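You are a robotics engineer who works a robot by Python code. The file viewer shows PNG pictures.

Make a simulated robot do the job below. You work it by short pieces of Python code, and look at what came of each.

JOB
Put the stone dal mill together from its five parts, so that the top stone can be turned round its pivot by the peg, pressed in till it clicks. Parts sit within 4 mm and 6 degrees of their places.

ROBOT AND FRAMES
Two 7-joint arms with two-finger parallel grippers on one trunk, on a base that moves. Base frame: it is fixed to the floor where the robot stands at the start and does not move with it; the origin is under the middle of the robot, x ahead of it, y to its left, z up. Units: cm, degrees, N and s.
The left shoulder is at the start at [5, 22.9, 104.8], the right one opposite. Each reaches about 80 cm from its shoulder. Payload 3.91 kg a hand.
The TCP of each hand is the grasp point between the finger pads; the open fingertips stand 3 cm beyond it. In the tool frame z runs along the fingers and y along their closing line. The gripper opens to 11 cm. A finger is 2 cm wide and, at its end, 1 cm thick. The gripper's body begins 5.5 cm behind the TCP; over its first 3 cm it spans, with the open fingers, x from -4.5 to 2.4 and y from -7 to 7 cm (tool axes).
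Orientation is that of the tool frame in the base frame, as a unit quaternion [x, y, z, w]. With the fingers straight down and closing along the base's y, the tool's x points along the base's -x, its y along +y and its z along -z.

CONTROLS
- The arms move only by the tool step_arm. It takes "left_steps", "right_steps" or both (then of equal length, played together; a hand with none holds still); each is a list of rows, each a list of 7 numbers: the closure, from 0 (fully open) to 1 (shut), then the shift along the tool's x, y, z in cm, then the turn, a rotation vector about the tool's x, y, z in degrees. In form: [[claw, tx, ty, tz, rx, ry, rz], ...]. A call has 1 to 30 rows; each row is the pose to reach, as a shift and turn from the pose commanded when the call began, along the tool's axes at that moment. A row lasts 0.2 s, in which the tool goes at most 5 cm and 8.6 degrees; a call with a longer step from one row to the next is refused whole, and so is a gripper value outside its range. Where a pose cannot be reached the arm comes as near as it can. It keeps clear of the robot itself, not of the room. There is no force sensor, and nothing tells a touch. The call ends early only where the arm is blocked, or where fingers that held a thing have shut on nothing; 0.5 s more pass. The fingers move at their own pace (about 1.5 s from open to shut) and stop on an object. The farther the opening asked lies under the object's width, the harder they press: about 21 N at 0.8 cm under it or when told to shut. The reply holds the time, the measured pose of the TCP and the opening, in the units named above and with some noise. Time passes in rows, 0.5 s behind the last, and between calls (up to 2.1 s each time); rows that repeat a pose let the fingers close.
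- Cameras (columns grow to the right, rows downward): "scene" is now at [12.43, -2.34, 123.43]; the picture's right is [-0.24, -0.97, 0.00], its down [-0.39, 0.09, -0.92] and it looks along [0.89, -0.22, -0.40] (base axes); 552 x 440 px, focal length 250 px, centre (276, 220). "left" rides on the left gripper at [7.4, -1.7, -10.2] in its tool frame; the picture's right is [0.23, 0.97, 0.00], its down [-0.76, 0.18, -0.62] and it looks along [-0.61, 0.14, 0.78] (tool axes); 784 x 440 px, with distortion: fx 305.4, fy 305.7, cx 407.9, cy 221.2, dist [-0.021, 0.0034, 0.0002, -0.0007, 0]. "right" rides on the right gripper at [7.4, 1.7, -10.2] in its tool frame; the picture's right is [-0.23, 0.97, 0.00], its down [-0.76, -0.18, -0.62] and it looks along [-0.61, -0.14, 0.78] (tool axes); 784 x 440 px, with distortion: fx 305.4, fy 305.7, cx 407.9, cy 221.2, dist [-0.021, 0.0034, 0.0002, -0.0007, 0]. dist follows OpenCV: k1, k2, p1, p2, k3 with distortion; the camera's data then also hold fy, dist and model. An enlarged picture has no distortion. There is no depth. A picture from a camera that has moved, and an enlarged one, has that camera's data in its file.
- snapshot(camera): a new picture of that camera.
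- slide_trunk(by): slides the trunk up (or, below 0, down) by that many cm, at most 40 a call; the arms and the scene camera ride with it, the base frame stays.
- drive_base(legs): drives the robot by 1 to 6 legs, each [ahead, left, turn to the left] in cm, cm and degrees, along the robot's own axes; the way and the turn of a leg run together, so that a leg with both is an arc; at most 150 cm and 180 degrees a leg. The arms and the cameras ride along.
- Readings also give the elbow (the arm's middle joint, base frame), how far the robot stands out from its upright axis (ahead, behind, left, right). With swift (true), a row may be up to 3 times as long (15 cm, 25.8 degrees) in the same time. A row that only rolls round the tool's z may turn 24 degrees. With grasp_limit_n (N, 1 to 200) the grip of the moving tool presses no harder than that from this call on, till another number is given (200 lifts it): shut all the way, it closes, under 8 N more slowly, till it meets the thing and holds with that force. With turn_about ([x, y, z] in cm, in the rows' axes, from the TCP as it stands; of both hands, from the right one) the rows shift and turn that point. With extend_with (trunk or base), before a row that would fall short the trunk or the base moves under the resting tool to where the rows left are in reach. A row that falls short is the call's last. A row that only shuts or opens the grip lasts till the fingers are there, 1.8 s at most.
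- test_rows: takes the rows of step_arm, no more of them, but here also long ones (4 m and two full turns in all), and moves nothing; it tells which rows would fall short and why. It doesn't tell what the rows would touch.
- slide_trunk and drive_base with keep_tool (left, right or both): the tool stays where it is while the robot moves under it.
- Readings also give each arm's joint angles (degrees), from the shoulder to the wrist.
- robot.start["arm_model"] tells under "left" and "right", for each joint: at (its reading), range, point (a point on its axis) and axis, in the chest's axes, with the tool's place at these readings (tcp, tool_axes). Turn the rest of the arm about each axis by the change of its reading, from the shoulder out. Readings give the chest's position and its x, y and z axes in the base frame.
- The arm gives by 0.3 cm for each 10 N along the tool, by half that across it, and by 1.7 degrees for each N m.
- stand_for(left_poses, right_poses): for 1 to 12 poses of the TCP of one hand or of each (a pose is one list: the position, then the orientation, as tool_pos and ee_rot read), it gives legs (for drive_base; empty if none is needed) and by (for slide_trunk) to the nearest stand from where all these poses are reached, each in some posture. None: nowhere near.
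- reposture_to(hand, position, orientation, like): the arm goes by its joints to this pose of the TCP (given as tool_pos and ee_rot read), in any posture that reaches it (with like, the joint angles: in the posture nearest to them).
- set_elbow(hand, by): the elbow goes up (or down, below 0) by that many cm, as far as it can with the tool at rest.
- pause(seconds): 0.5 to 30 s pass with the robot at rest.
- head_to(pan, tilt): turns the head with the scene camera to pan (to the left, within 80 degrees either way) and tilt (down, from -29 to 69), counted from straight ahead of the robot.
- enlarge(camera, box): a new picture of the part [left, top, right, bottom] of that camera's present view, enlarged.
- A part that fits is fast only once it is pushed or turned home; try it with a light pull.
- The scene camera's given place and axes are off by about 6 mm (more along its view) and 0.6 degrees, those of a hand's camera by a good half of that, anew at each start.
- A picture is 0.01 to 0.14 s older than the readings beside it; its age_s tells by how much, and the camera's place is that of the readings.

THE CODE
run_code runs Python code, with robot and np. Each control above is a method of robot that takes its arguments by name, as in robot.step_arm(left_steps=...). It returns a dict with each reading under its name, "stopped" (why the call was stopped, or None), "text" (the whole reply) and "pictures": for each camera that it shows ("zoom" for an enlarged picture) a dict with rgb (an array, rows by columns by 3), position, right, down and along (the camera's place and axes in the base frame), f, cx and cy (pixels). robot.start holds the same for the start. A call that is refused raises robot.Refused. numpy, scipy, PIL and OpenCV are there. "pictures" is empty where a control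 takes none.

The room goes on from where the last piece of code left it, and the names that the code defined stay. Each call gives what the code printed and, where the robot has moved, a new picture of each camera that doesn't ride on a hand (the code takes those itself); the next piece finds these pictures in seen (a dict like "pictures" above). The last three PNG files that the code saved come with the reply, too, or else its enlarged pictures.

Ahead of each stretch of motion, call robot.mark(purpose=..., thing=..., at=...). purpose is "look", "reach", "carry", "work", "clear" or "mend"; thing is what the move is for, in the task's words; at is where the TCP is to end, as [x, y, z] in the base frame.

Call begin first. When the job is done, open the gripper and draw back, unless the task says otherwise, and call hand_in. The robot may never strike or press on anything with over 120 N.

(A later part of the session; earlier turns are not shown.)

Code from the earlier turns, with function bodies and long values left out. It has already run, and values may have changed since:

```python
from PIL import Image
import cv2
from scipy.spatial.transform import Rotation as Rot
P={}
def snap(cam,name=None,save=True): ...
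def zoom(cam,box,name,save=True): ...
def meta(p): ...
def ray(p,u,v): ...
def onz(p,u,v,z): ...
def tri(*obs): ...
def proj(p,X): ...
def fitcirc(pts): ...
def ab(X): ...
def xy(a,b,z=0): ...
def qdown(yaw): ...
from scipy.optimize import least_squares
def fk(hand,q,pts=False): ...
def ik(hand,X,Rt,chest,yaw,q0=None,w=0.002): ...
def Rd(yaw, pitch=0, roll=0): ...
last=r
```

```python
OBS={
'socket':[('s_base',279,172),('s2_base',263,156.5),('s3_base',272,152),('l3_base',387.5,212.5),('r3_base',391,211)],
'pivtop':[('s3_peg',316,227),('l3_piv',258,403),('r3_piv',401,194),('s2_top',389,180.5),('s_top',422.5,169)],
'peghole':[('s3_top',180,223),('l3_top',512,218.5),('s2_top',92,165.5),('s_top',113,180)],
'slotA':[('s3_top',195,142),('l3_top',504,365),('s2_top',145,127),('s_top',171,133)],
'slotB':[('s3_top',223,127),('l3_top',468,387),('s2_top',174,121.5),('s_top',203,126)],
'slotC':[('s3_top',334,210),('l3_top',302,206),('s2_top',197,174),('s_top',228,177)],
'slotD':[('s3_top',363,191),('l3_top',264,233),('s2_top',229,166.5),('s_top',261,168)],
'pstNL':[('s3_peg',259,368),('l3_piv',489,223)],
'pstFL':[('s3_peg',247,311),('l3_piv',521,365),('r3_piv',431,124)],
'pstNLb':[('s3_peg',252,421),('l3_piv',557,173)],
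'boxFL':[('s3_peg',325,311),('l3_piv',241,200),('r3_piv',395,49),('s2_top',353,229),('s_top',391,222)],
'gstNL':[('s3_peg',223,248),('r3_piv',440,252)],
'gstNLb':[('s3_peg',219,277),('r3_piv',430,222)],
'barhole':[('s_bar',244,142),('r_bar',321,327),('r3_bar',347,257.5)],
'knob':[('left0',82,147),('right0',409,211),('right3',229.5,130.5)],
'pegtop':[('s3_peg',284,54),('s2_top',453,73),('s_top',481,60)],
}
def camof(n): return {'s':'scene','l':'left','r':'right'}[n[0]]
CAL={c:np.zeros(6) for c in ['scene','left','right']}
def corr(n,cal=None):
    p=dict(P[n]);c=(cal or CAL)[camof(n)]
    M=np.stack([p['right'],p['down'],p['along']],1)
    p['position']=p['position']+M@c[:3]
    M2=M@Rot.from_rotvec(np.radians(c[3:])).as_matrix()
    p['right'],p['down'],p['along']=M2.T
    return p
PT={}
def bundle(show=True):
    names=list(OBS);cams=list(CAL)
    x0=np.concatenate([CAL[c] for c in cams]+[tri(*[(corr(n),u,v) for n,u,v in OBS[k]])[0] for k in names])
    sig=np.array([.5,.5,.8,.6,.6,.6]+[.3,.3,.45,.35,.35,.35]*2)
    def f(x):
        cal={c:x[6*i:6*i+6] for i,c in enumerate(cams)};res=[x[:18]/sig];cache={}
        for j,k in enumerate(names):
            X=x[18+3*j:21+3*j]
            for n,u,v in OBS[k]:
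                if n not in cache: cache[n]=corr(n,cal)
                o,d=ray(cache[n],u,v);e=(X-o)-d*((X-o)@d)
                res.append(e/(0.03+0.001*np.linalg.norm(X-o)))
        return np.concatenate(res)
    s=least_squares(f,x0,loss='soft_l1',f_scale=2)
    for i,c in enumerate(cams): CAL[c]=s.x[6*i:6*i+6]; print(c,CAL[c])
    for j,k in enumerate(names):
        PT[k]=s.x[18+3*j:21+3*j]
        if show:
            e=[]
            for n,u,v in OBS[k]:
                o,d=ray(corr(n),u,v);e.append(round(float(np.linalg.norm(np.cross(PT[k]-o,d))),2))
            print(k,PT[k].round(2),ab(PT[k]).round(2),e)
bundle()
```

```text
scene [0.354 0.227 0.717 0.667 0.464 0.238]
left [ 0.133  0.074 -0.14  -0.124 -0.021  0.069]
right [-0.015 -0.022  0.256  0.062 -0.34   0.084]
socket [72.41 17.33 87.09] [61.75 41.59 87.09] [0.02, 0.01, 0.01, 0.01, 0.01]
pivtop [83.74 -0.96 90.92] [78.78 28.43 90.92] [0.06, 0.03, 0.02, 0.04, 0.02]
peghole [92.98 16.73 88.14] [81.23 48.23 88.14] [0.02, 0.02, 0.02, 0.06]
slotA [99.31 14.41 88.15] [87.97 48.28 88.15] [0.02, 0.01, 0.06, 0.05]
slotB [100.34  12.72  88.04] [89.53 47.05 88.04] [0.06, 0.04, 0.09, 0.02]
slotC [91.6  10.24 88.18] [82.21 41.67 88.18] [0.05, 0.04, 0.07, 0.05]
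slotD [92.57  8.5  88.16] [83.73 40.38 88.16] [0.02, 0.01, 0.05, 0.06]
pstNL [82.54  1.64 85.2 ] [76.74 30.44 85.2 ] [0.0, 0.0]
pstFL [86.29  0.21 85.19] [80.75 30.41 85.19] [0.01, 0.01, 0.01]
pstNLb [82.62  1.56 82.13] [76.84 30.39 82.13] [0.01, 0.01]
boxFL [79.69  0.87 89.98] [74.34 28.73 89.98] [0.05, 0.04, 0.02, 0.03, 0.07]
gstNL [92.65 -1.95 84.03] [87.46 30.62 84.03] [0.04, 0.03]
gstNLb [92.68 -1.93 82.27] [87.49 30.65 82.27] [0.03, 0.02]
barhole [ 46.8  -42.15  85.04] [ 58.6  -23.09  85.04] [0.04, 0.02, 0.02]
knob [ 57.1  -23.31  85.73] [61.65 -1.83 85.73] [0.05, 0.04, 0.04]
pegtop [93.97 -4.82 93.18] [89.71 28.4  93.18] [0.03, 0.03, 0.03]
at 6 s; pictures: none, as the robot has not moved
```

```python
from scipy.spatial.transform import Slerp
from scipy.ndimage import gaussian_filter1d
CMD={h:dict(p=np.array(last[h+'_tool_pos'],float),R=Rot.from_quat(last[h+'_ee_rot']).as_matrix(),c=0.0) for h in ['left','right']}
TY=-20.5
def claw(w): return float(np.clip(1-w/11,0,1))
def path(hand,wps,n,blend=1.5):
    """wps: list of (pos,R,claw); smooth-time samples along a rounded polyline"""
    c=CMD[hand];ps=[c['p']];Rs=[c['R']];cs=[c['c']]
    for p,Rm,cl in wps:
        ps.append(ps[-1] if p is None else np.array(p,float));Rs.append(Rs[-1] if Rm is None else Rm);cs.append(cs[-1] if cl is None else cl)
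    ps=np.array(ps)
    seg=[max(np.linalg.norm(ps[i+1]-ps[i]),np.degrees(Rot.from_matrix(Rs[i+1]@Rs[i].T).magnitude())*0.55,1e-3) for i in range(len(wps))]
    s=np.r_[0,np.cumsum(seg)];N=600;ss=np.linspace(0,s[-1],N)
    rv=np.array([Rot.from_matrix(Rs[0].T@Rm).as_rotvec() for Rm in Rs])
    A=np.c_[ps,rv,cs];D=np.stack([np.interp(ss,s,A[:,k]) for k in range(7)],1)
    if len(wps)>1 and blend>0:
        E=np.r_[2*D[0]-D[:0:-1],D,2*D[-1]-D[-2::-1]]
        D=gaussian_filter1d(E,blend/s[-1]*N,axis=0)[N-1:2*N-1]
    t=np.arange(1,n+1)/n;u=(0.5-0.5*np.cos(np.pi*t))*s[-1]
    D=np.stack([np.interp(u,ss,D[:,k]) for k in range(7)],1)
    return [(d[:3],Rs[0]@Rot.from_rotvec(d[3:6]).as_matrix(),float(np.clip(d[6],0,1))) for d in D]
def rows(hand,smp):
    c=CMD[hand]
    return [[round(cl,4)]+[float(v) for v in c['R'].T@(p-c['p'])]+[float(v) for v in np.degrees(Rot.from_matrix(c['R'].T@Rm).as_rotvec())] for p,Rm,cl in smp]
def meas(h,r=None):
    r=r or last; return np.array(r[h+'_tool_pos'],float),Rot.from_quat(r[h+'_ee_rot']).as_matrix()
def report(hs):
    print('t',last['t'],'stopped',last['stopped'],'chest',last['chest position'])
    for h in hs:
        p,Rm=meas(h)
        print(h,p,'err',p-CMD[h]['p'],'rot err',np.degrees(Rot.from_matrix(Rm@CMD[h]['R'].T).as_rotvec()).round(2),'open',last[h+'_opening'],'q',last[h+'_joint angles'],'elb',last[h+'_elbow'])
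def play(smp,test=False,**kw):
    global last
    a={h+'_steps':rows(h,s) for h,s in smp.items()}
    if test: print(robot.test_rows(**a)['text']); return
    last=robot.step_arm(**a,**kw)
    for h,s in smp.items():
        if last['stopped']:
            p,Rm=meas(h); CMD[h]=dict(p=p,R=Rm,c=s[-1][2])
        else: CMD[h]=dict(p=s[-1][0].copy(),R=s[-1][1],c=s[-1][2])
    if last['stopped']: print(last['text'])
    report(smp)
def move(n,left=None,right=None,test=False,blend=1.5,**kw):
    play({h:path(h,w,n,blend) for h,w in [('left',left),('right',right)] if w},test,**kw)
def grip(h,c,**kw): play({h:[(CMD[h]['p'],CMD[h]['R'],c)]},**kw)
chest=np.array(last['chest position'])
for hand,X,yaw in [('right',xy(78.8,28.4,90.5),10),('right',xy(78.8,28.4,100),10),('right',xy(61.75,41.6,97),10),('right',xy(61.75,41.6,94),50),('right',xy(58.6,-23.1,86),-47),('right',xy(89.7,28.4,92),15),('left',xy(81.7,47.9,87),50),('left',xy(81.7,47.9,98),50),('left',xy(57.6,45.2,98),50),('left',xy(80,56,106),30)]:
    print(hand,ab(X),*ik(hand,X,Rd(yaw+TY),chest,-20.1))
Rp=Rd(TY+10)
wR=[(np.r_[PT['pivtop'][:2],97.0],Rp,claw(5))]
wL=[(xy(79,55,107),Rd(TY+25),claw(9))]
move(12,left=wL,right=wR,test=True)
```

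```text
right [78.8 28.4 90.5] [ 101.   21. -101.   67.  -77.   88. -145.] 0.0 27.0
right [ 78.8  28.4 100. ] [ 112.   18. -104.   61.  -68.   95. -149.] 0.0 20.0
right [61.75 41.6  97.  ] [ 117.   13. -101.   96.  -64.   84. -110.] 0.0 31.0
right [61.75 41.6  94.  ] [ 109.   14.  -96.   98.  -72.   86. -147.] 0.0 25.0
right [ 58.6 -23.1  86. ] [  74.   89.  -73.   73.  -91.   91. -148.] 0.0 24.0
right [89.7 28.4 92. ] [  96.    1.  -89.   23.  -90.   93. -172.] 2.8 0.0
left [81.7 47.9 87. ] [  96.    8. -101.   50.  -79.   86.  -89.] 0.0 29.0
left [81.7 47.9 98. ] [ 108.    4. -105.   43.  -68.   95.  -94.] 0.0 20.0
left [57.6 45.2 98. ] [ 122.   24. -101.  111.  -62.   83.  -48.] 0.0 32.0
left [ 80.  56. 106.] [ 119.   15. -110.   48.  -62.  100. -119.] 0.0 15.0
every row is in reach
at 6 s; pictures: scene
```

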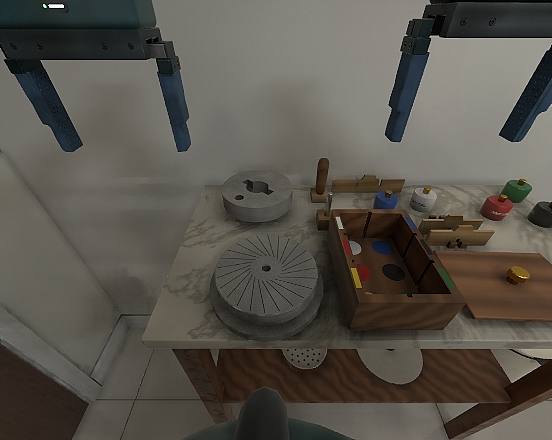

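```python
robot.mark(purpose='reach',thing='pivot',at=[83.7,-1.0,90.5])
move(12,left=wL,right=wR)
for c in ['left','right']: snap(c,c+'4')
```

```text
t 9.0 stopped None chest [34.79, 30.18, 104.73]
left [ 93.18  24.07 107.03] err [-0.079  0.219  0.03 ] rot err [-0.11 -0.    0.09] open 9.07 q [116.4, 15.9, -100.1, 51.0, -68.4, 103.9, -120.0] elb [75.34, 46.88, 117.92]
right [83.92 -0.92 97.04] err [0.176 0.036 0.04 ] rot err [0.12 0.1  0.17] open 5.07 q [108.4, 18.9, -101.9, 62.5, -71.8, 93.1, -147.5] elb [55.85, -10.52, 113.81]
at 9 s; pictures: scene, left4.png, right4.png
```

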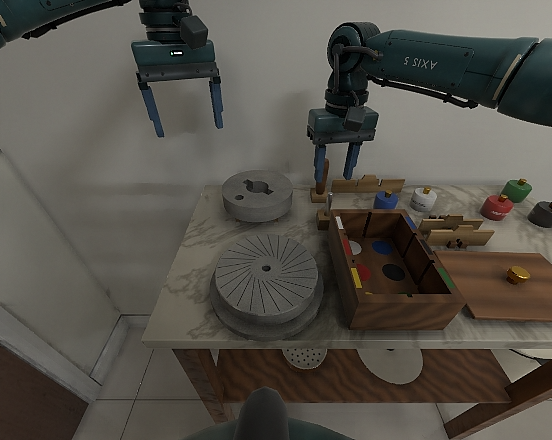

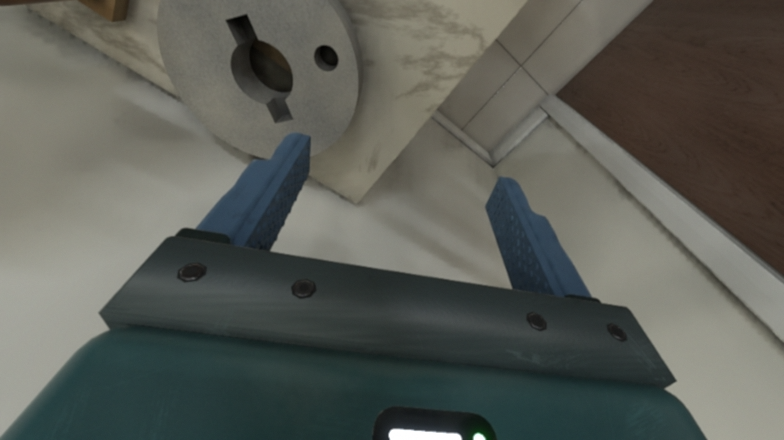

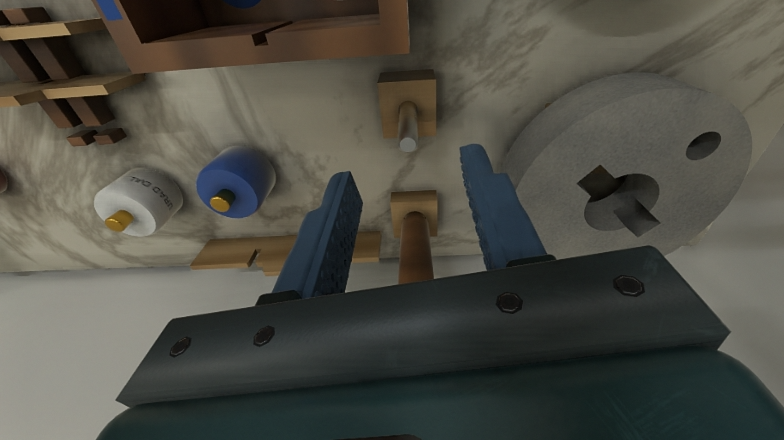

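```python
zoom('right',[265,45,555,208],'r4_piv')
zoom('right',[530,115,760,244],'r4_top')
zoom('left',[170,5,390,129],'l4_top')
for n,ks in [('r4_piv',['pivtop','pstNL','pstFL','pstNLb','boxFL','gstNL','gstNLb']),('r4_top',['peghole','slotA','slotB','slotC','slotD']),('l4_top',['peghole','slotA','slotB','slotC','slotD'])]:
    print(n,{k:proj(corr(n),PT[k])[0].round(0).tolist() for k in ks})
```

```text
r4_piv {'pivtop': [379.0, 269.0], 'pstNL': [457.0, 91.0], 'pstFL': [456.0, 246.0], 'pstNLb': [448.0, 68.0], 'boxFL': [381.0, 21.0], 'gstNL': [460.0, 421.0], 'gstNLb': [458.0, 394.0]}
r4_top {'peghole': [584.0, 113.0], 'slotA': [432.0, 374.0], 'slotB': [351.0, 422.0], 'slotC': [234.0, 174.0], 'slotD': [150.0, 239.0]}
l4_top {'peghole': [560.0, 180.0], 'slotA': [443.0, 397.0], 'slotB': [379.0, 413.0], 'slotC': [279.0, 16.0], 'slotD': [199.0, 37.0]}
at 9 s; pictures: r4_piv.png, r4_top.png, l4_top.png
```

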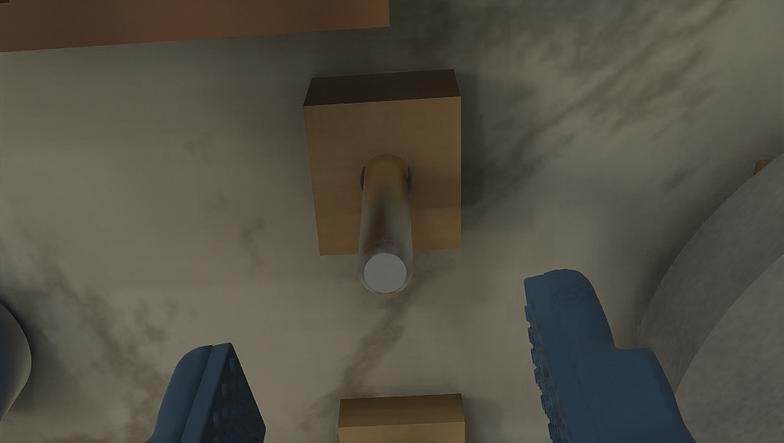

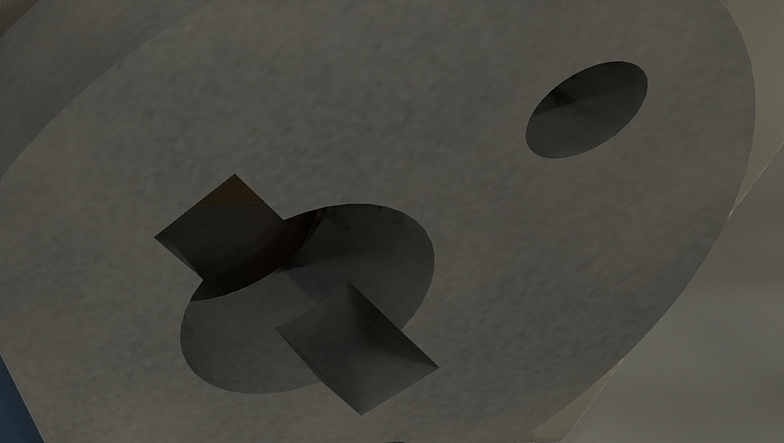

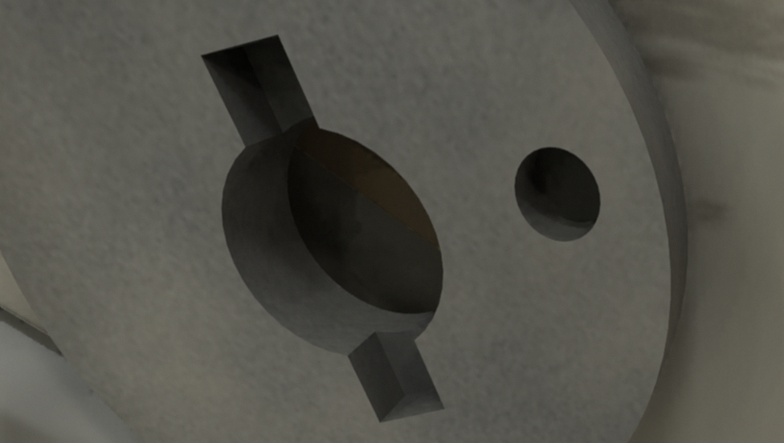

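```python
def add(n,**k):
    for a,(u,v) in k.items(): OBS.setdefault(a,[]).append((n,u,v))
add('r4_piv',pivtop=(385,272.5),pstNL=(461,96),pstFL=(461.5,247),pstNLb=(454,69.5),boxFL=(389,26),gstNL=(465,422),gstNLb=(462,394))
add('r4_top',peghole=(587,109.5),slotA=(439,367),slotB=(361,415),slotC=(235,174),slotD=(154,237))
add('l4_top',peghole=(557.5,195),slotA=(445,408),slotB=(380,422),slotC=(278,35),slotD=(201,55))
bundle()
def tool_onz(n,h,u,v,z,pose=None):
    p,Rm=pose or meas(h);o,d=ray(corr(n),u,v);o=Rm.T@(o-p);d=Rm.T@d;return o+d*(z-o[2])/d[2]
print(tool_onz('r4_piv','right',231,343,3),tool_onz('r4_piv','right',525,279,3))
print(tool_onz('left4','left',310,137,3),tool_onz('left4','left',499,178,3))
```

```text
scene [-0.132  0.368  0.551  0.718  0.527  0.252]
left [ 0.657 -0.083 -0.23  -0.282 -0.009 -0.058]
right [ 0.109 -0.011  0.118  0.257 -0.126  0.269]
socket [72.45 17.79 87.03] [61.64 42.04 87.03] [0.03, 0.01, 0.01, 0.03, 0.05]
pivtop [83.89 -0.63 90.83] [78.8  28.79 90.83] [0.08, 0.04, 0.03, 0.04, 0.12, 0.04]
peghole [93.08 17.18 88.09] [81.17 48.69 88.09] [0.02, 0.01, 0.03, 0.07, 0.03, 0.04]
slotA [99.37 14.91 88.12] [87.85 48.77 88.12] [0.08, 0.02, 0.13, 0.02, 0.05, 0.03]
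slotB [100.36  13.22  88.06] [89.37 47.53 88.06] [0.04, 0.03, 0.17, 0.11, 0.06, 0.02]
slotC [91.76 10.63 88.08] [82.23 42.1  88.08] [0.05, 0.01, 0.09, 0.1, 0.01, 0.02]
slotD [92.7   8.92 88.08] [83.71 40.82 88.08] [0.05, 0.02, 0.07, 0.08, 0.01, 0.01]
pstNL [82.7   1.96 85.04] [76.78 30.8  85.04] [0.01, 0.04, 0.01]
pstFL [86.41  0.58 85.11] [80.73 30.81 85.11] [0.01, 0.01, 0.03, 0.01]
pstNLb [82.71  1.97 82.07] [76.78 30.82 82.07] [0.04, 0.01, 0.01]
boxFL [79.81  1.23 89.88] [74.33 29.1  89.88] [0.05, 0.08, 0.04, 0.08, 0.04, 0.02]
gstNL [92.8  -1.58 83.94] [87.47 31.02 83.94] [0.06, 0.02, 0.02]
gstNLb [92.77 -1.54 82.22] [87.44 31.05 82.22] [0.05, 0.03, 0.02]
barhole [ 46.77 -41.85  84.85] [ 58.47 -22.82  84.85] [0.09, 0.07, 0.04]
knob [ 57.09 -22.99  85.61] [61.53 -1.54 85.61] [0.07, 0.05, 0.04]
pegtop [94.03 -4.42 93.16] [89.62 28.79 93.16] [0.02, 0.04, 0.0]
[ 0.779 -2.456  3.   ] [0.781 2.872 3.   ]
[ 0.943 -4.272  3.   ] [0.89  4.986 3.   ]
at 9 s; pictures: none, as the robot has not moved
```

```python
FT=[('r4_piv',meas('right'),(231,343),(525,279)),('left4',meas('left'),(310,137),(499,178))]
def bundle(show=True):
    names=list(OBS);cams=list(CAL)
    x0=np.concatenate([CAL[c] for c in cams]+[tri(*[(corr(n),u,v) for n,u,v in OBS[k]])[0] for k in names])
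    sig=np.array([.5,.5,.8,.6,.6,.6]+[.3,.3,.45,.35,.35,.35]*2)
    def f(x):
        cal={c:x[6*i:6*i+6] for i,c in enumerate(cams)};res=[x[:18]/sig];cache={}
        for j,k in enumerate(names):
            X=x[18+3*j:21+3*j]
            for n,u,v in OBS[k]:
                if n not in cache: cache[n]=corr(n,cal)
                o,d=ray(cache[n],u,v);e=(X-o)-d*((X-o)@d)
                res.append(e/((0.03+0.001*np.linalg.norm(X-o))*(2 if o[0]<35 else 1)))
        for n,(p,Rm),a,b in FT:
            ys=[]
            for u,v in (a,b):
                o,d=ray(corr(n,cal),u,v);o=Rm.T@(o-p);d=Rm.T@d;ys.append(o+d*(2.9-o[2])/d[2])
            m=(ys[0]+ys[1])/2
            res.append([m[1]/0.04,(m[0]-0.9)/0.15])
        return np.concatenate(res)
    s=least_squares(f,x0,loss='soft_l1',f_scale=2)
    for i,c in enumerate(cams): CAL[c]=s.x[6*i:6*i+6]; print(c,CAL[c])
    for j,k in enumerate(names):
        PT[k]=s.x[18+3*j:21+3*j]
        if show:
            e=[]
            for n,u,v in OBS[k]:
                o,d=ray(corr(n),u,v);e.append(round(float(np.linalg.norm(np.cross(PT[k]-o,d))),2))
            print(k,PT[k].round(2),ab(PT[k]).round(2),e)
bundle()
z=PT['socket'][2]
print('socket mouth',fitcirc([onz(corr('l3_base'),u,v,z) for u,v in [(344,200),(375,165),(431,225),(400,260)]]))
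print('socket bore',fitcirc([onz(corr('l3_base'),u,v,z-.15) for u,v in [(355,202),(381,173),(426,222),(402,251)]]))
print('pivot dia',np.linalg.norm(onz(corr('r4_piv'),358,268,90.6)-onz(corr('r4_piv'),412.5,268,90.6)))
```

```text
scene [0.027 0.295 0.635 0.598 0.558 0.271]
left [ 0.289 -0.218 -0.203 -0.441  0.225 -0.045]
right [-0.125  0.024  0.314  0.292 -0.092  0.36 ]
socket [72.47 17.57 86.93] [61.73 41.84 86.93] [0.06, 0.02, 0.02, 0.04, 0.05]
pivtop [83.96 -0.9  90.63] [78.95 28.56 90.63] [0.08, 0.04, 0.03, 0.11, 0.2, 0.03]
peghole [93.17 16.95 87.95] [81.33 48.5  87.95] [0.01, 0.03, 0.05, 0.1, 0.03, 0.06]
slotA [99.47 14.69 87.96] [88.03 48.59 87.96] [0.07, 0.02, 0.14, 0.01, 0.04, 0.03]
slotB [100.46  13.    87.91] [89.54 47.36 87.91] [0.03, 0.02, 0.17, 0.11, 0.04, 0.04]
slotC [91.86 10.38 87.91] [82.41 41.89 87.91] [0.03, 0.0, 0.14, 0.16, 0.01, 0.03]
slotD [92.8   8.67 87.9 ] [83.89 40.62 87.9 ] [0.04, 0.02, 0.06, 0.12, 0.02, 0.03]
pstNL [82.76  1.72 84.86] [76.92 30.59 84.86] [0.02, 0.03, 0.01]
pstFL [86.48  0.33 84.91] [80.89 30.59 84.91] [0.01, 0.01, 0.03, 0.01]
pstNLb [82.77  1.73 81.88] [76.93 30.61 81.88] [0.05, 0.02, 0.01]
boxFL [79.86  0.97 89.71] [74.47 28.88 89.71] [0.06, 0.08, 0.03, 0.14, 0.09, 0.02]
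gstNL [92.88 -1.84 83.74] [87.64 30.8  83.74] [0.06, 0.01, 0.02]
gstNLb [92.85 -1.8  82.02] [87.6  30.83 82.02] [0.05, 0.02, 0.02]
barhole [ 46.78 -42.01  84.69] [ 58.53 -22.97  84.69] [0.15, 0.06, 0.04]
knob [ 57.09 -23.15  85.55] [61.58 -1.69 85.55] [0.19, 0.05, 0.02]
pegtop [94.02 -4.63 93.02] [89.69 28.59 93.02] [0.01, 0.03, 0.01]
socket mouth (array([72.446, 17.572]), np.float64(0.7723432487853306), np.float64(0.0006698699403537844))
socket bore (array([72.457, 17.566]), np.float64(0.635032256961196), np.float64(0.0024798970467110326))
pivot dia 1.1593703810587621
at 9 s; pictures: none, as the robot has not moved
```

```python
def off(h): return meas(h)[0]-CMD[h]['p']
move(6,right=[(np.array([83.95,-0.92,90.2])-off('right'),None,claw(3.2))])
grip('right',1.0)
zoom('right',[265,90,555,253],'r5_piv')
zoom('scene',[280,150,385,234],'s5_piv')
```

```text
t 10.7 stopped None chest [34.78, 30.17, 104.72]
right [83.94 -1.02 90.27] err [ 0.166 -0.064  0.11 ] rot err [0.   0.   0.06] open 3.27 q [103.3, 20.2, -105.5, 66.8, -74.2, 85.1, -145.5] elb [55.76, -11.37, 110.91]
t 11.4 stopped None chest [34.78, 30.17, 104.72]
right [83.9  -0.98 90.15] err [ 0.126 -0.024 -0.01 ] rot err [0.   0.   0.06] open 1.13 q [103.3, 20.2, -105.5, 66.7, -74.2, 85.3, -145.6] elb [55.76, -11.37, 110.91]
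at 11 s; pictures: scene, r5_piv.png, s5_piv.png
```

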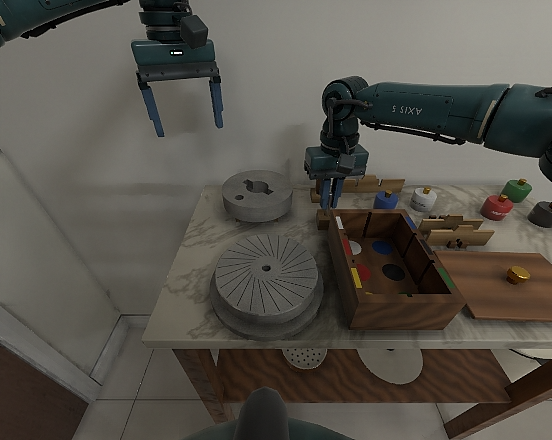

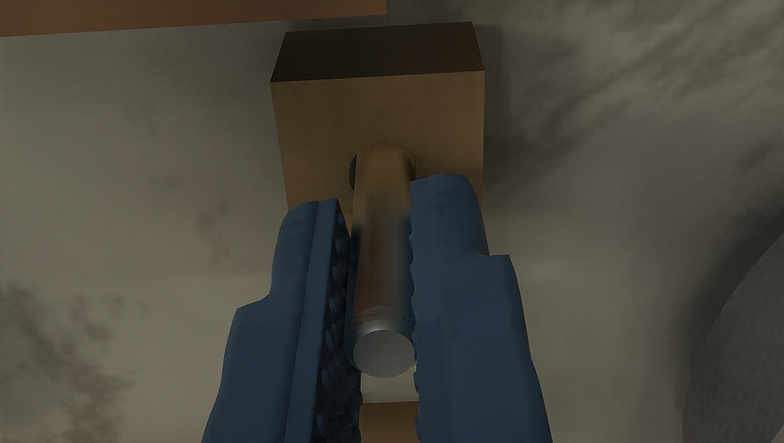

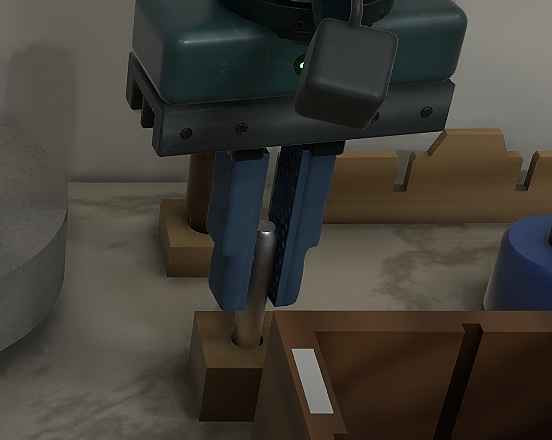

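```python
add('r5_piv',pstNL=(485,69),pstNLb=(471,21.5),boxFL=(387,14))
robot.mark(purpose='carry',thing='pivot',at=[72.5,17.6,92.0])
p0=CMD['right']['p'];o=np.array([0.14,-0.03,0])
move(17,right=[(p0+[0,0,8.5],None,None),(np.r_[PT['socket'][:2],98.3]-o+[1.5,-2.4,0],None,None),(np.r_[PT['socket'][:2],96.8]-o,None,None)],blend=1.3)
zoom('right',[330,90,470,169],'r6_piv')
zoom('scene',[220,215,312,288],'s6_piv')
print(proj(corr('r6_piv'),PT['socket']),proj(corr('s6_piv'),PT['socket']))
```

```text
t 15.2 stopped None chest [34.78, 30.16, 104.74]
right [72.36 17.64 96.85] err [0.027 0.039 0.05 ] rot err [0.   0.   0.06] open 1.12 q [115.2, 13.2, -98.6, 96.5, -65.9, 85.1, -109.3] elb [55.78, -7.48, 117.84]
[[432.902 183.164]] [[280.578 320.021]]
at 15 s; pictures: scene, r6_piv.png, s6_piv.png
```

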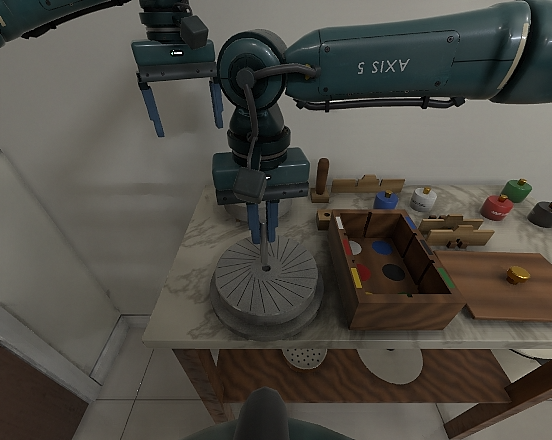

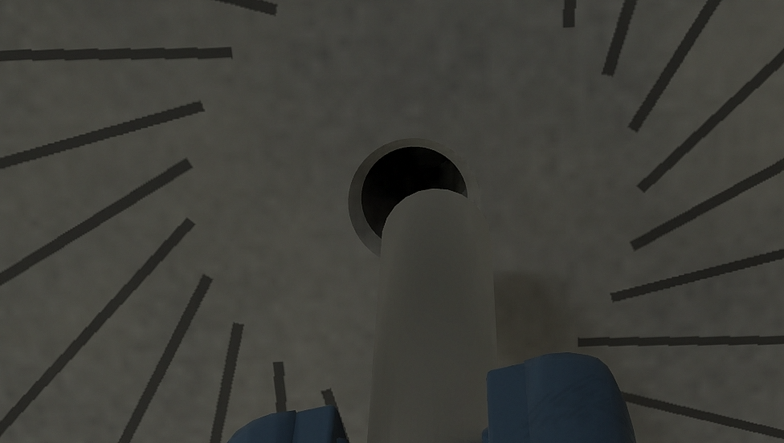

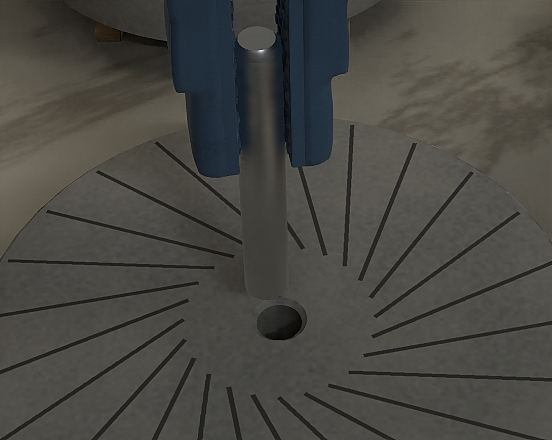

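```python
def enh(n,box=None,s=2,g=1.0,out=None):
    im=P[n]['rgb'].astype(float)
    if box: im=im[box[1]:box[3],box[0]:box[2]]
    lo,hi=np.percentile(im,[1,99.5]);im=np.clip((im-lo)/(hi-lo),0,1)**g
    im=cv2.resize((im*255).astype(np.uint8),None,fx=s,fy=s,interpolation=cv2.INTER_CUBIC)
    Image.fromarray(im).save((out or n+'_e')+'.png')
enh('r6_piv',[310,100,550,340],3,2.0)
ends=[(276,10),(231,52),(203,105),(190,162),(191,221),(208,276),(238,323),(278,362),(578,342),(612,297),(633,246),(640,189),(633,129),(608,74),(569,27)]
print('socket by grooves',fitcirc([onz(corr('r6_piv'),u,v,86.93) for u,v in ends]))
c,_,_=fitcirc([onz(corr('r6_piv'),u,v,86.93) for u,v in ends]); uv=proj(corr('r6_piv'),np.r_[c,86.93])[0];print(uv)
print('socket',tri((corr('r6_piv'),*uv),(corr('s6_piv'),282,320)))
print('tip',tri((corr('r6_piv'),437,243),(corr('s6_piv'),266,282)))
print(tool_onz('r6_piv','right',437,243,8.0),tool_onz('r6_piv','right',437,243,8.3))
```

```text
socket by grooves (array([72.62 , 17.266]), np.float64(2.6988852021298104), np.float64(0.02164131344540765))
[414.571 204.511]
socket (array([72.79, 17.31, 86.49]), [0.12, 0.12])
tip (array([72.6 , 17.74, 88.5 ]), [0.17, 0.17])
[-0.086 -0.     8.   ] [-0.205 -0.027  8.3  ]
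at 15 s; pictures: r6_piv_e.png
```

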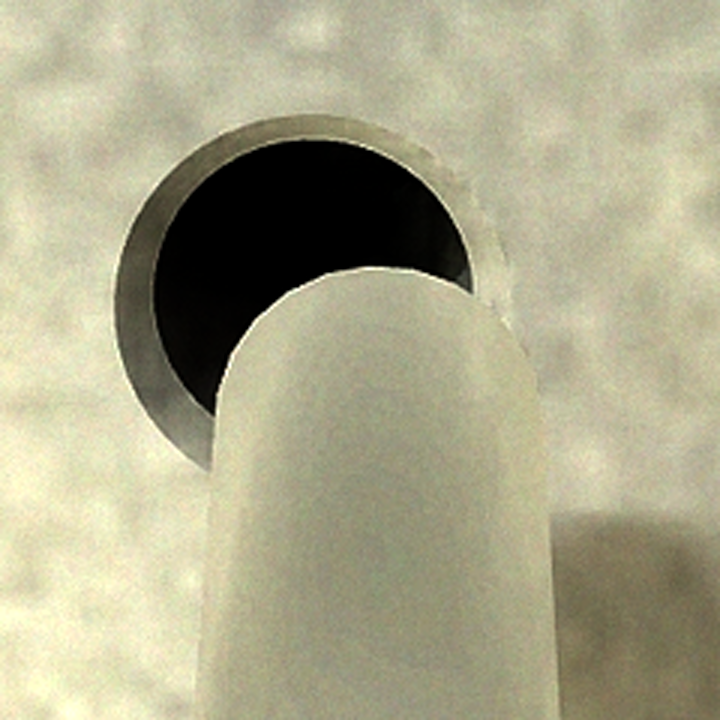

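```python
p0=CMD['right']['p'];d=np.array([0.18,-0.39,0])
move(11,right=[(p0+d+[0,0,-0.6],None,None),(p0+d+[0,0,-4.9],None,None)],blend=0.3)
zoom('right',[265,90,555,253],'r7_piv')
zoom('scene',[220,215,312,288],'s7_piv')
```

```text
t 17.7 stopped None chest [34.75, 30.18, 104.75]
right [72.53 17.23 92.22] err [0.017 0.019 0.32 ] rot err [ 0.11 -0.01  0.06] open 1.12 q [111.5, 13.4, -102.5, 98.6, -70.0, 80.1, -108.6] elb [56.58, -7.93, 115.53]
at 18 s; pictures: scene, r7_piv.png, s7_piv.png
```

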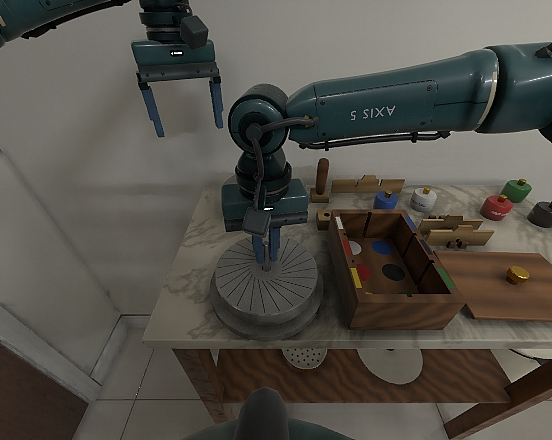

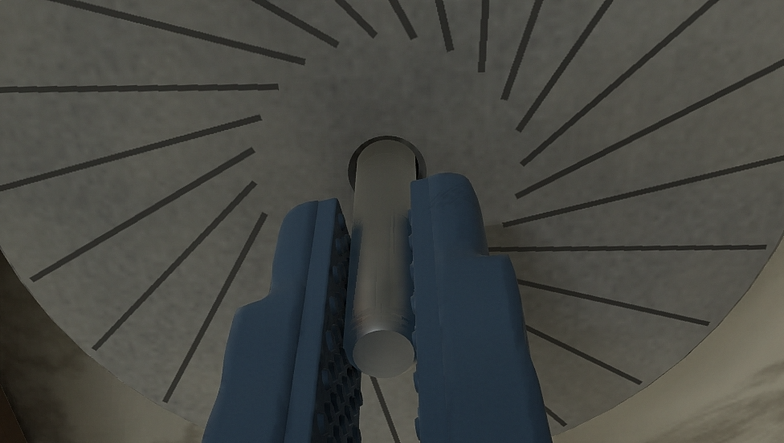

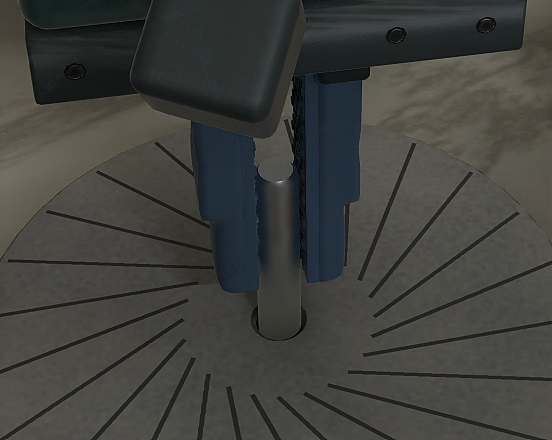

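```python
robot.mark(purpose='work',thing='pivot',at=[72.5,17.2,92.1])
move(3,right=[(CMD['right']['p']+[0,0,-0.5],None,None)])
zoom('right',[265,90,555,253],'r8_piv')
```

```text
t 18.6 stopped None chest [34.69, 30.17, 104.79]
right [72.55 17.24 92.21] err [0.037 0.029 0.81 ] rot err [ 0.1  -0.12  0.06] open 1.13 q [111.4, 13.4, -102.5, 98.5, -70.2, 80.1, -108.6] elb [56.58, -7.93, 115.53]
at 19 s; pictures: scene, r8_piv.png
```

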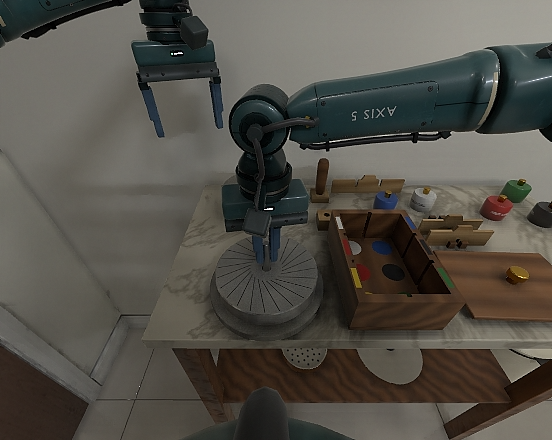

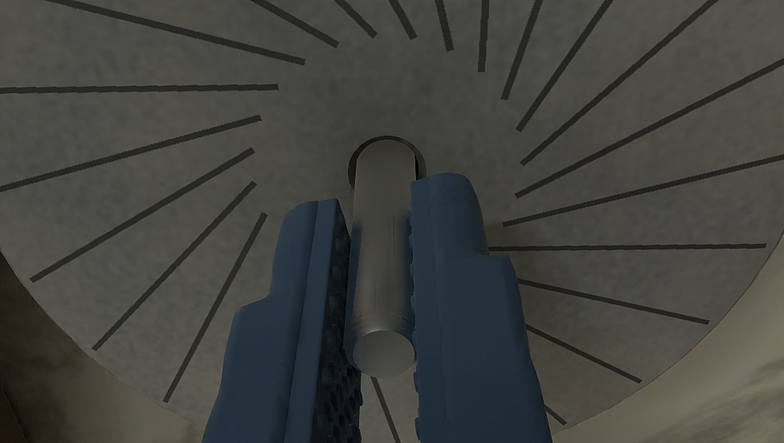

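```python
PIV_R=meas('right')[0].copy()
def tool_onx(n,h,u,v,x,pose=None):
    p,Rm=pose or meas(h);o,d=ray(corr(n),u,v);o=Rm.T@(o-p);d=Rm.T@d;return o+d*(x-o[0])/d[0]
for uv in [(411,182),(475,188),(489,253),(510,256),(551,440),(415,440),(337,199),(285,213),(270,297),(236,309),(203,440)]:
    print(uv,tool_onx('r8_piv','right',*uv,0.9))
zt=87.93
print('eye',fitcirc([onz(corr('l4_top'),u,v,zt) for u,v in [(222,205),(232,163),(260,293),(310,338),(370,152),(420,207),(443,275),(432,320)]]))
print('peghole',fitcirc([onz(corr('l4_top'),u,v,zt) for u,v in [(515,187),(550,147),(600,200),(565,241)]]))
print('rim l',fitcirc([onz(corr('left4'),u,v,zt) for u,v in [(159,20),(180,97),(230,145),(359,75),(345,130),(330,5)]]))
print('rim s',fitcirc([onz(corr('s3_top'),u,v,zt) for u,v in [(88,182),(150,106),(275,78),(400,103),(461,180),(400,250),(270,277),(140,250)]]))
for zb in [83.1,83.4,83.7,84]:
    print(zb,fitcirc([onz(corr('s3_top'),u,v,zb) for u,v in [(104,277),(160,329),(270,352),(385,328),(453,262)]]))
for n,u,v in [('r4_top',350,282),('r4_top',276,328)]: 
    print([ab(onz(corr(n),u,v,z)) for z in (86.4,85.9,85.4)])
print(ab(onz(corr('r4_top'),402,330,zt)),ab(onz(corr('r4_top'),321,381,zt)))
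print({k:onz(corr('l4_top'),u,v,zt) for k in ['slotA','slotB','slotC','slotD'] for n,u,v in OBS[k] if n=='l4_top'})
zoom('scene',[125,65,235,153],'s_lfing')
```

```text
(411, 182) [0.9   0.619 2.883]
(475, 188) [0.9   1.657 2.179]
(489, 253) [0.9   1.679 0.154]
(510, 256) [ 0.9    1.956 -0.034]
(551, 440) [ 0.9    1.94  -3.704]
(415, 440) [ 0.9    0.497 -3.356]
(337, 199) [ 0.9   -0.684  2.85 ]
(285, 213) [ 0.9   -1.609  2.75 ]
(270, 297) [ 0.9   -1.585  0.164]
(236, 309) [ 0.9   -2.094  0.025]
(203, 440) [ 0.9   -2.103 -2.731]
eye (array([96.133, 11.688]), np.float64(2.634188096099284), np.float64(0.09751010195530929))
peghole (array([93.217, 16.909]), np.float64(1.03872942793794), np.float64(0.0028137319339724964))
rim l (array([96.287, 11.739]), np.float64(8.498203134006213), np.float64(0.10164804032712382))
rim s (array([96.077, 11.722]), np.float64(8.520571494899253), np.float64(0.15531053680506268))
83.1 (array([97.23 , 11.392]), np.float64(8.668019764469742), np.float64(0.02750218983355346))
83.4 (array([96.815, 11.51 ]), np.float64(8.597654872993342), np.float64(0.027278933697788332))
83.7 (array([96.401, 11.628]), np.float64(8.52728998151551), np.float64(0.027055677560966274))
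84 (array([95.986, 11.746]), np.float64(8.456925090039222), np.float64(0.026832421425508457))
[array([86.419, 46.755, 86.4  ]), array([86.776, 47.188, 85.9  ]), array([87.133, 47.622, 85.4  ])]
[array([87.749, 45.432, 86.4  ]), array([88.138, 45.834, 85.9  ]), array([88.527, 46.235, 85.4  ])]
[86.796 47.22  87.93 ] [88.279 45.902 87.93 ]
{'slotA': array([99.516, 14.69 , 87.93 ]), 'slotB': array([100.482,  12.983,  87.93 ]), 'slotC': array([91.879, 10.371, 87.93 ]), 'slotD': array([92.822,  8.681, 87.93 ])}
at 19 s; pictures: s_lfing.png
```

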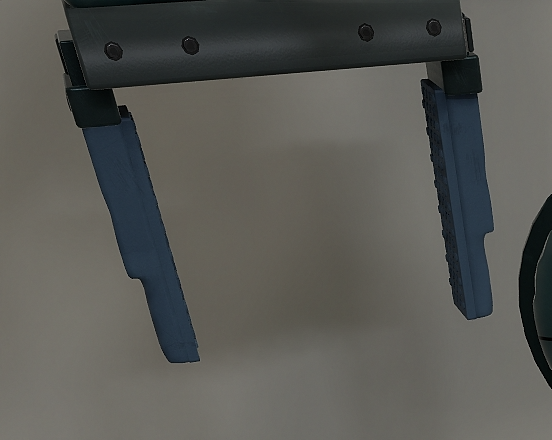

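```python
def path_from(hand,start,wps,n,blend=1.5):
    old=CMD[hand];CMD[hand]=dict(p=start[0],R=start[1],c=start[2]);s=path(hand,wps,n,blend);CMD[hand]=old;return s
STC=np.array([96.18,11.68]);gdir=np.array([np.cos(np.radians(119.5)),np.sin(np.radians(119.5))])
Gs=np.r_[STC+5.45*gdir,87.15];Rs=Rd(29.5)
c=CMD['right']
pre=[(c['p']+[0,0,0.75],c['R'],1.0),(c['p']+[0,0,0.8],c['R'],claw(4)),(c['p']+[0,0,0.85],c['R'],claw(4))]
sR=pre+path_from('right',pre[-1],[(c['p']+[0,0,8],None,claw(5)),(xy(60,14,104),Rd(TY+5),claw(5.5))],13,blend=2.0)
sL=path('left',[(Gs+[0,0,6.0]-off('left'),Rs,claw(8.6))],16)
robot.mark(purpose='clear',thing='pivot',at=[float(v) for v in xy(60,14,104)])
play({'left':sL,'right':sR})
snap('left','left9'); zoom('scene',[205,135,330,235],'s9_top')
```

```text
t 22.2 stopped None chest [34.89, 30.18, 105.0]
left [93.58 16.26 93.19] err [-0.165  0.006 -0.04 ] rot err [ 0.    0.   -0.07] open 8.46 q [104.0, 5.9, -106.1, 45.9, -70.1, 89.5, -92.5] elb [76.4, 40.67, 111.68]
right [ 61.37  -8.14 104.1 ] err [ 0.267 -0.241  0.1  ] rot err [-0.05 -0.34  0.44] open 5.6 q [125.7, 60.0, -98.2, 111.0, -65.1, 104.3, -132.0] elb [36.1, -22.12, 114.49]
at 22 s; pictures: scene, left9.png, s9_top.png
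```

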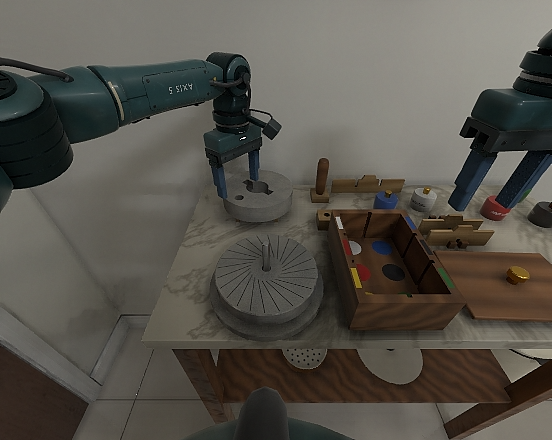

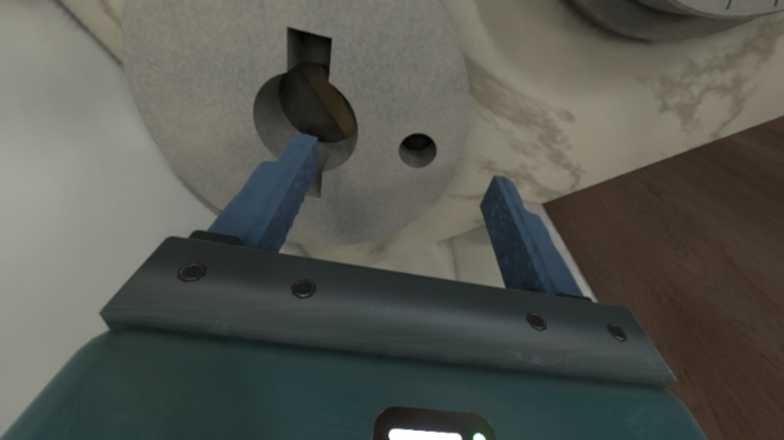

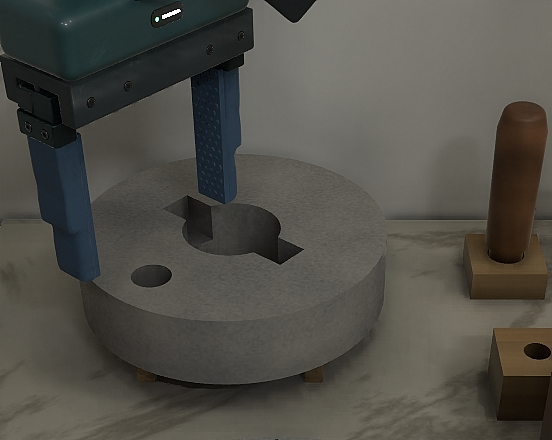

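```python
zoom('left',[180,15,520,206],'l9_top')
zoom('scene',[220,215,312,288],'s9_piv')
snap('right','right9')
for z in (87.93,87.7):
    print(z,'C',onz(corr('left9'),331.5,38.5,z),'D',onz(corr('left9'),287,27,z),'hole',onz(corr('left9'),418,150.5,z))
    print(fitcirc([onz(corr('left9'),u,v,z) for u,v in [(253.5,110),(265,83),(358,130),(346,160),(263,141),(345,97)]]))
```

```text
87.93 C [91.638 10.238 87.93 ] D [92.572  8.57  87.93 ] hole [92.926 16.764 87.93 ]
(array([95.873, 11.547]), np.float64(2.6568662214380017), np.float64(0.011687556864506288))
87.7 C [91.696 10.224 87.7  ] D [92.643  8.531 87.7  ] hole [93.003 16.847 87.7  ]
(array([95.994, 11.552]), np.float64(2.6964379557210925), np.float64(0.011861632958442225))
at 22 s; pictures: l9_top.png, s9_piv.png, right9.png
```

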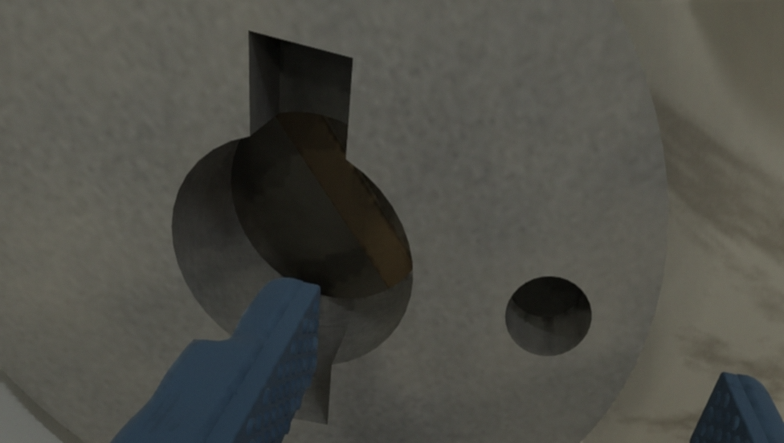

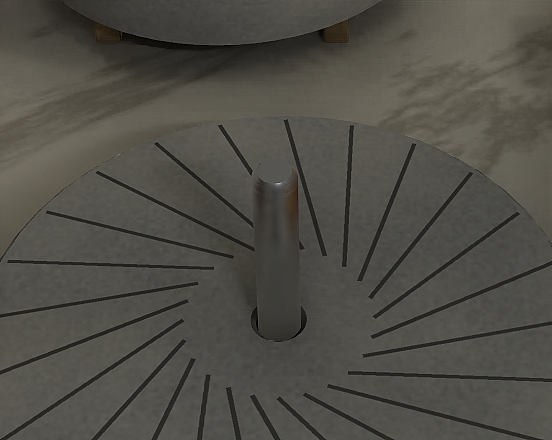

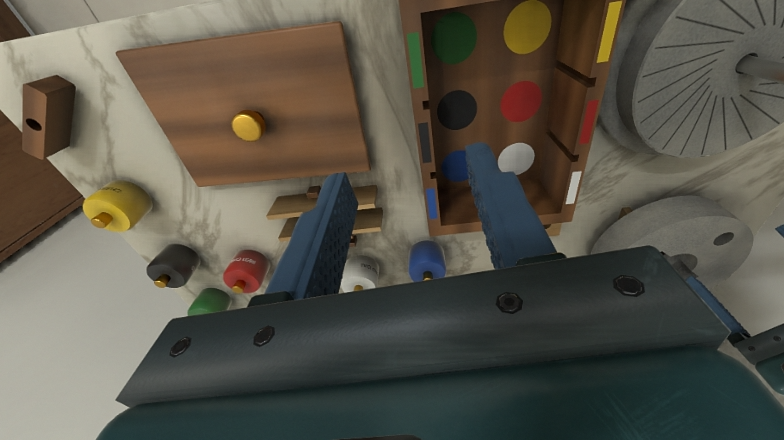

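```python
STC=np.array([95.9,11.55]);Gs=np.r_[STC+5.47*gdir,87.25]
robot.mark(purpose='reach',thing='top stone',at=[float(v) for v in Gs])
move(6,left=[(Gs-off('left'),None,claw(8.0))])
grip('left',1.0)
snap('left','left10'); zoom('scene',[205,135,330,235],'s10_top'); POSE10=meas('left')
```

```text
t 23.7 stopped None chest [34.9, 30.17, 104.99]
left [93.29 16.45 87.22] err [-0.081  0.145 -0.07 ] rot err [ 0.25 -0.05 -0.07] open 8.17 q [99.2, 7.7, -107.6, 50.7, -72.6, 83.4, -89.9] elb [76.84, 41.73, 109.42]
t 24.9 stopped None chest [34.92, 30.13, 105.0]
left [93.28 16.31 87.29] err [-0.091  0.005  0.   ] rot err [ 0.14 -0.08 -0.07] open 5.95 q [99.1, 7.3, -107.5, 49.9, -72.6, 83.5, -90.2] elb [76.77, 41.3, 109.14]
at 25 s; pictures: scene, left10.png, s10_top.png
```

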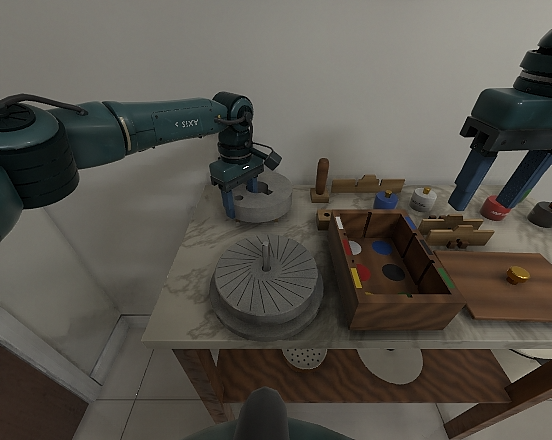

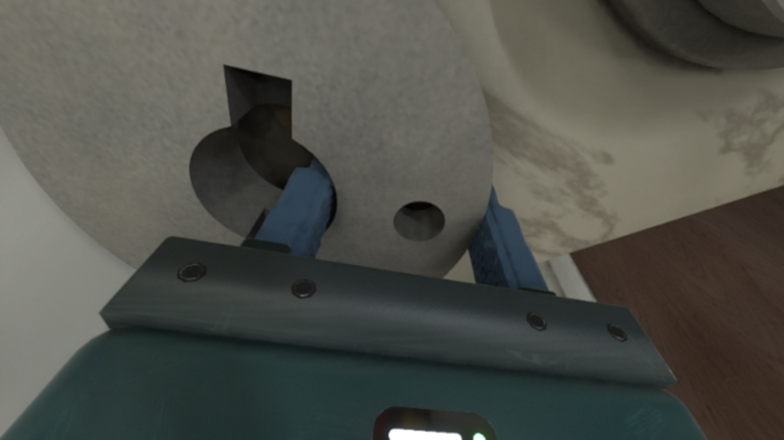

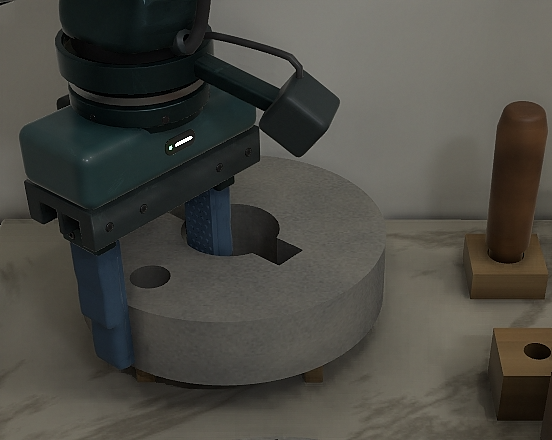

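```python
robot.mark(purpose='carry',thing='top stone',at=[69.8,22.3,90.3])
move(5,left=[(CMD['left']['p']+[0,0,2.5],None,None)])
snap('left','left11'); zoom('scene',[205,135,330,235],'s11_top')
```

```text
t 26.2 stopped None chest [34.98, 30.15, 104.79]
left [93.21 16.56 88.99] err [-0.161  0.255 -0.8  ] rot err [ 1.55  0.88 -0.07] open 6.18 q [100.5, 6.5, -107.0, 48.4, -71.8, 87.0, -90.9] elb [76.36, 40.89, 110.01]
at 26 s; pictures: scene, left11.png, s11_top.png
```

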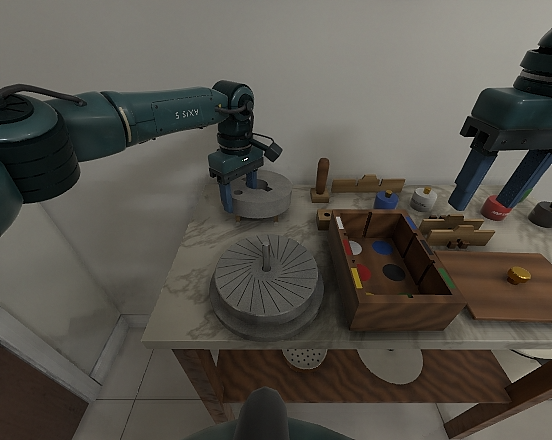

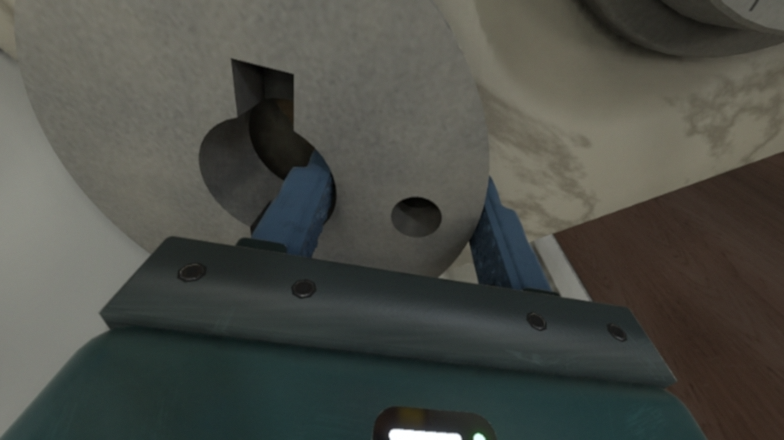

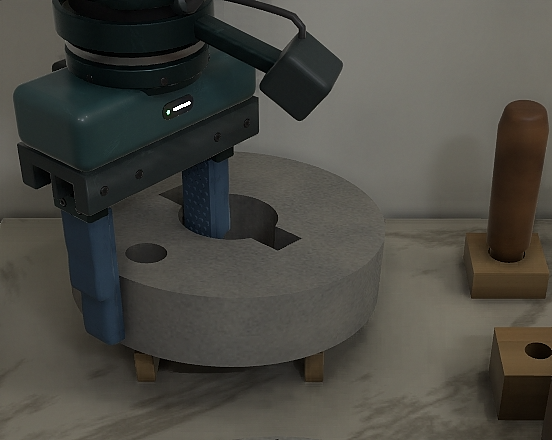

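```python
def stonefit(obs,x0):
    # stone frame: origin top centre, x along slot (29.5 deg), y toward peg hole
    known=dict(A=(4.4,.975),B=(4.4,-.975),C=(-4.4,.975),D=(-4.4,-.975),H=(0,6.0),c=(-2.464,.975),d=(-2.464,-.975))
    def f(x):
        Rm=Rot.from_euler('ZXY',x[3:],degrees=True).as_matrix();res=[]
        for n,k,u,v in obs:
            o,d=ray(corr(n),u,v);o=Rm.T@(o-x[:3]);d=Rm.T@d;q=(o-d*o[2]/d[2])[:2]
            if k in known: res+=list(q-known[k])
            else: res.append(np.linalg.norm(q)-dict(rim=8.5,eye=2.65)[k])
        return np.array(res)
    s=least_squares(f,x0);return s.x,np.abs(s.fun).max().round(3)
def O(n,**k): return [(n,a,u,v) for a,l in k.items() for u,v in (l if isinstance(l,list) else [l])]
o10=O('left10',C=(292,80),D=(223,65),H=(419,220.5),c=(292,139),d=(231,125),eye=[(190,165),(336.5,203),(215,219)],rim=[(493,160),(470,60),(470,245),(50,195),(3,128),(120,258)])
o11=O('left11',C=(294,74),D=(231,58),H=(416,216.5),c=(294,130),d=(237,117),eye=[(199,157),(335.5,197),(222,209)],rim=[(489,160),(468,60),(468,243),(20,72),(50,150),(120,228)])
print(stonefit(o10,[95.9,11.55,88,29.5,0,0]));print(stonefit(o11,[95.9,11.55,88,29.5,0,0]))
r=robot.snapshot(camera='left');print(r['text'][:400]);P['left11b']=r['pictures']['left'];Image.fromarray(P['left11b']['rgb']).save('left11b.png')
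zoom('right',[570,170,784,290],'r11_top')
```

```text
(array([95.796, 11.708, 87.929, 29.893,  0.332, -0.43 ]), np.float64(0.079))
(array([95.685, 11.714, 88.766, 29.565,  5.655, -0.049]), np.float64(0.135))
taken
at 26 s; pictures: left11b.png, r11_top.png
```

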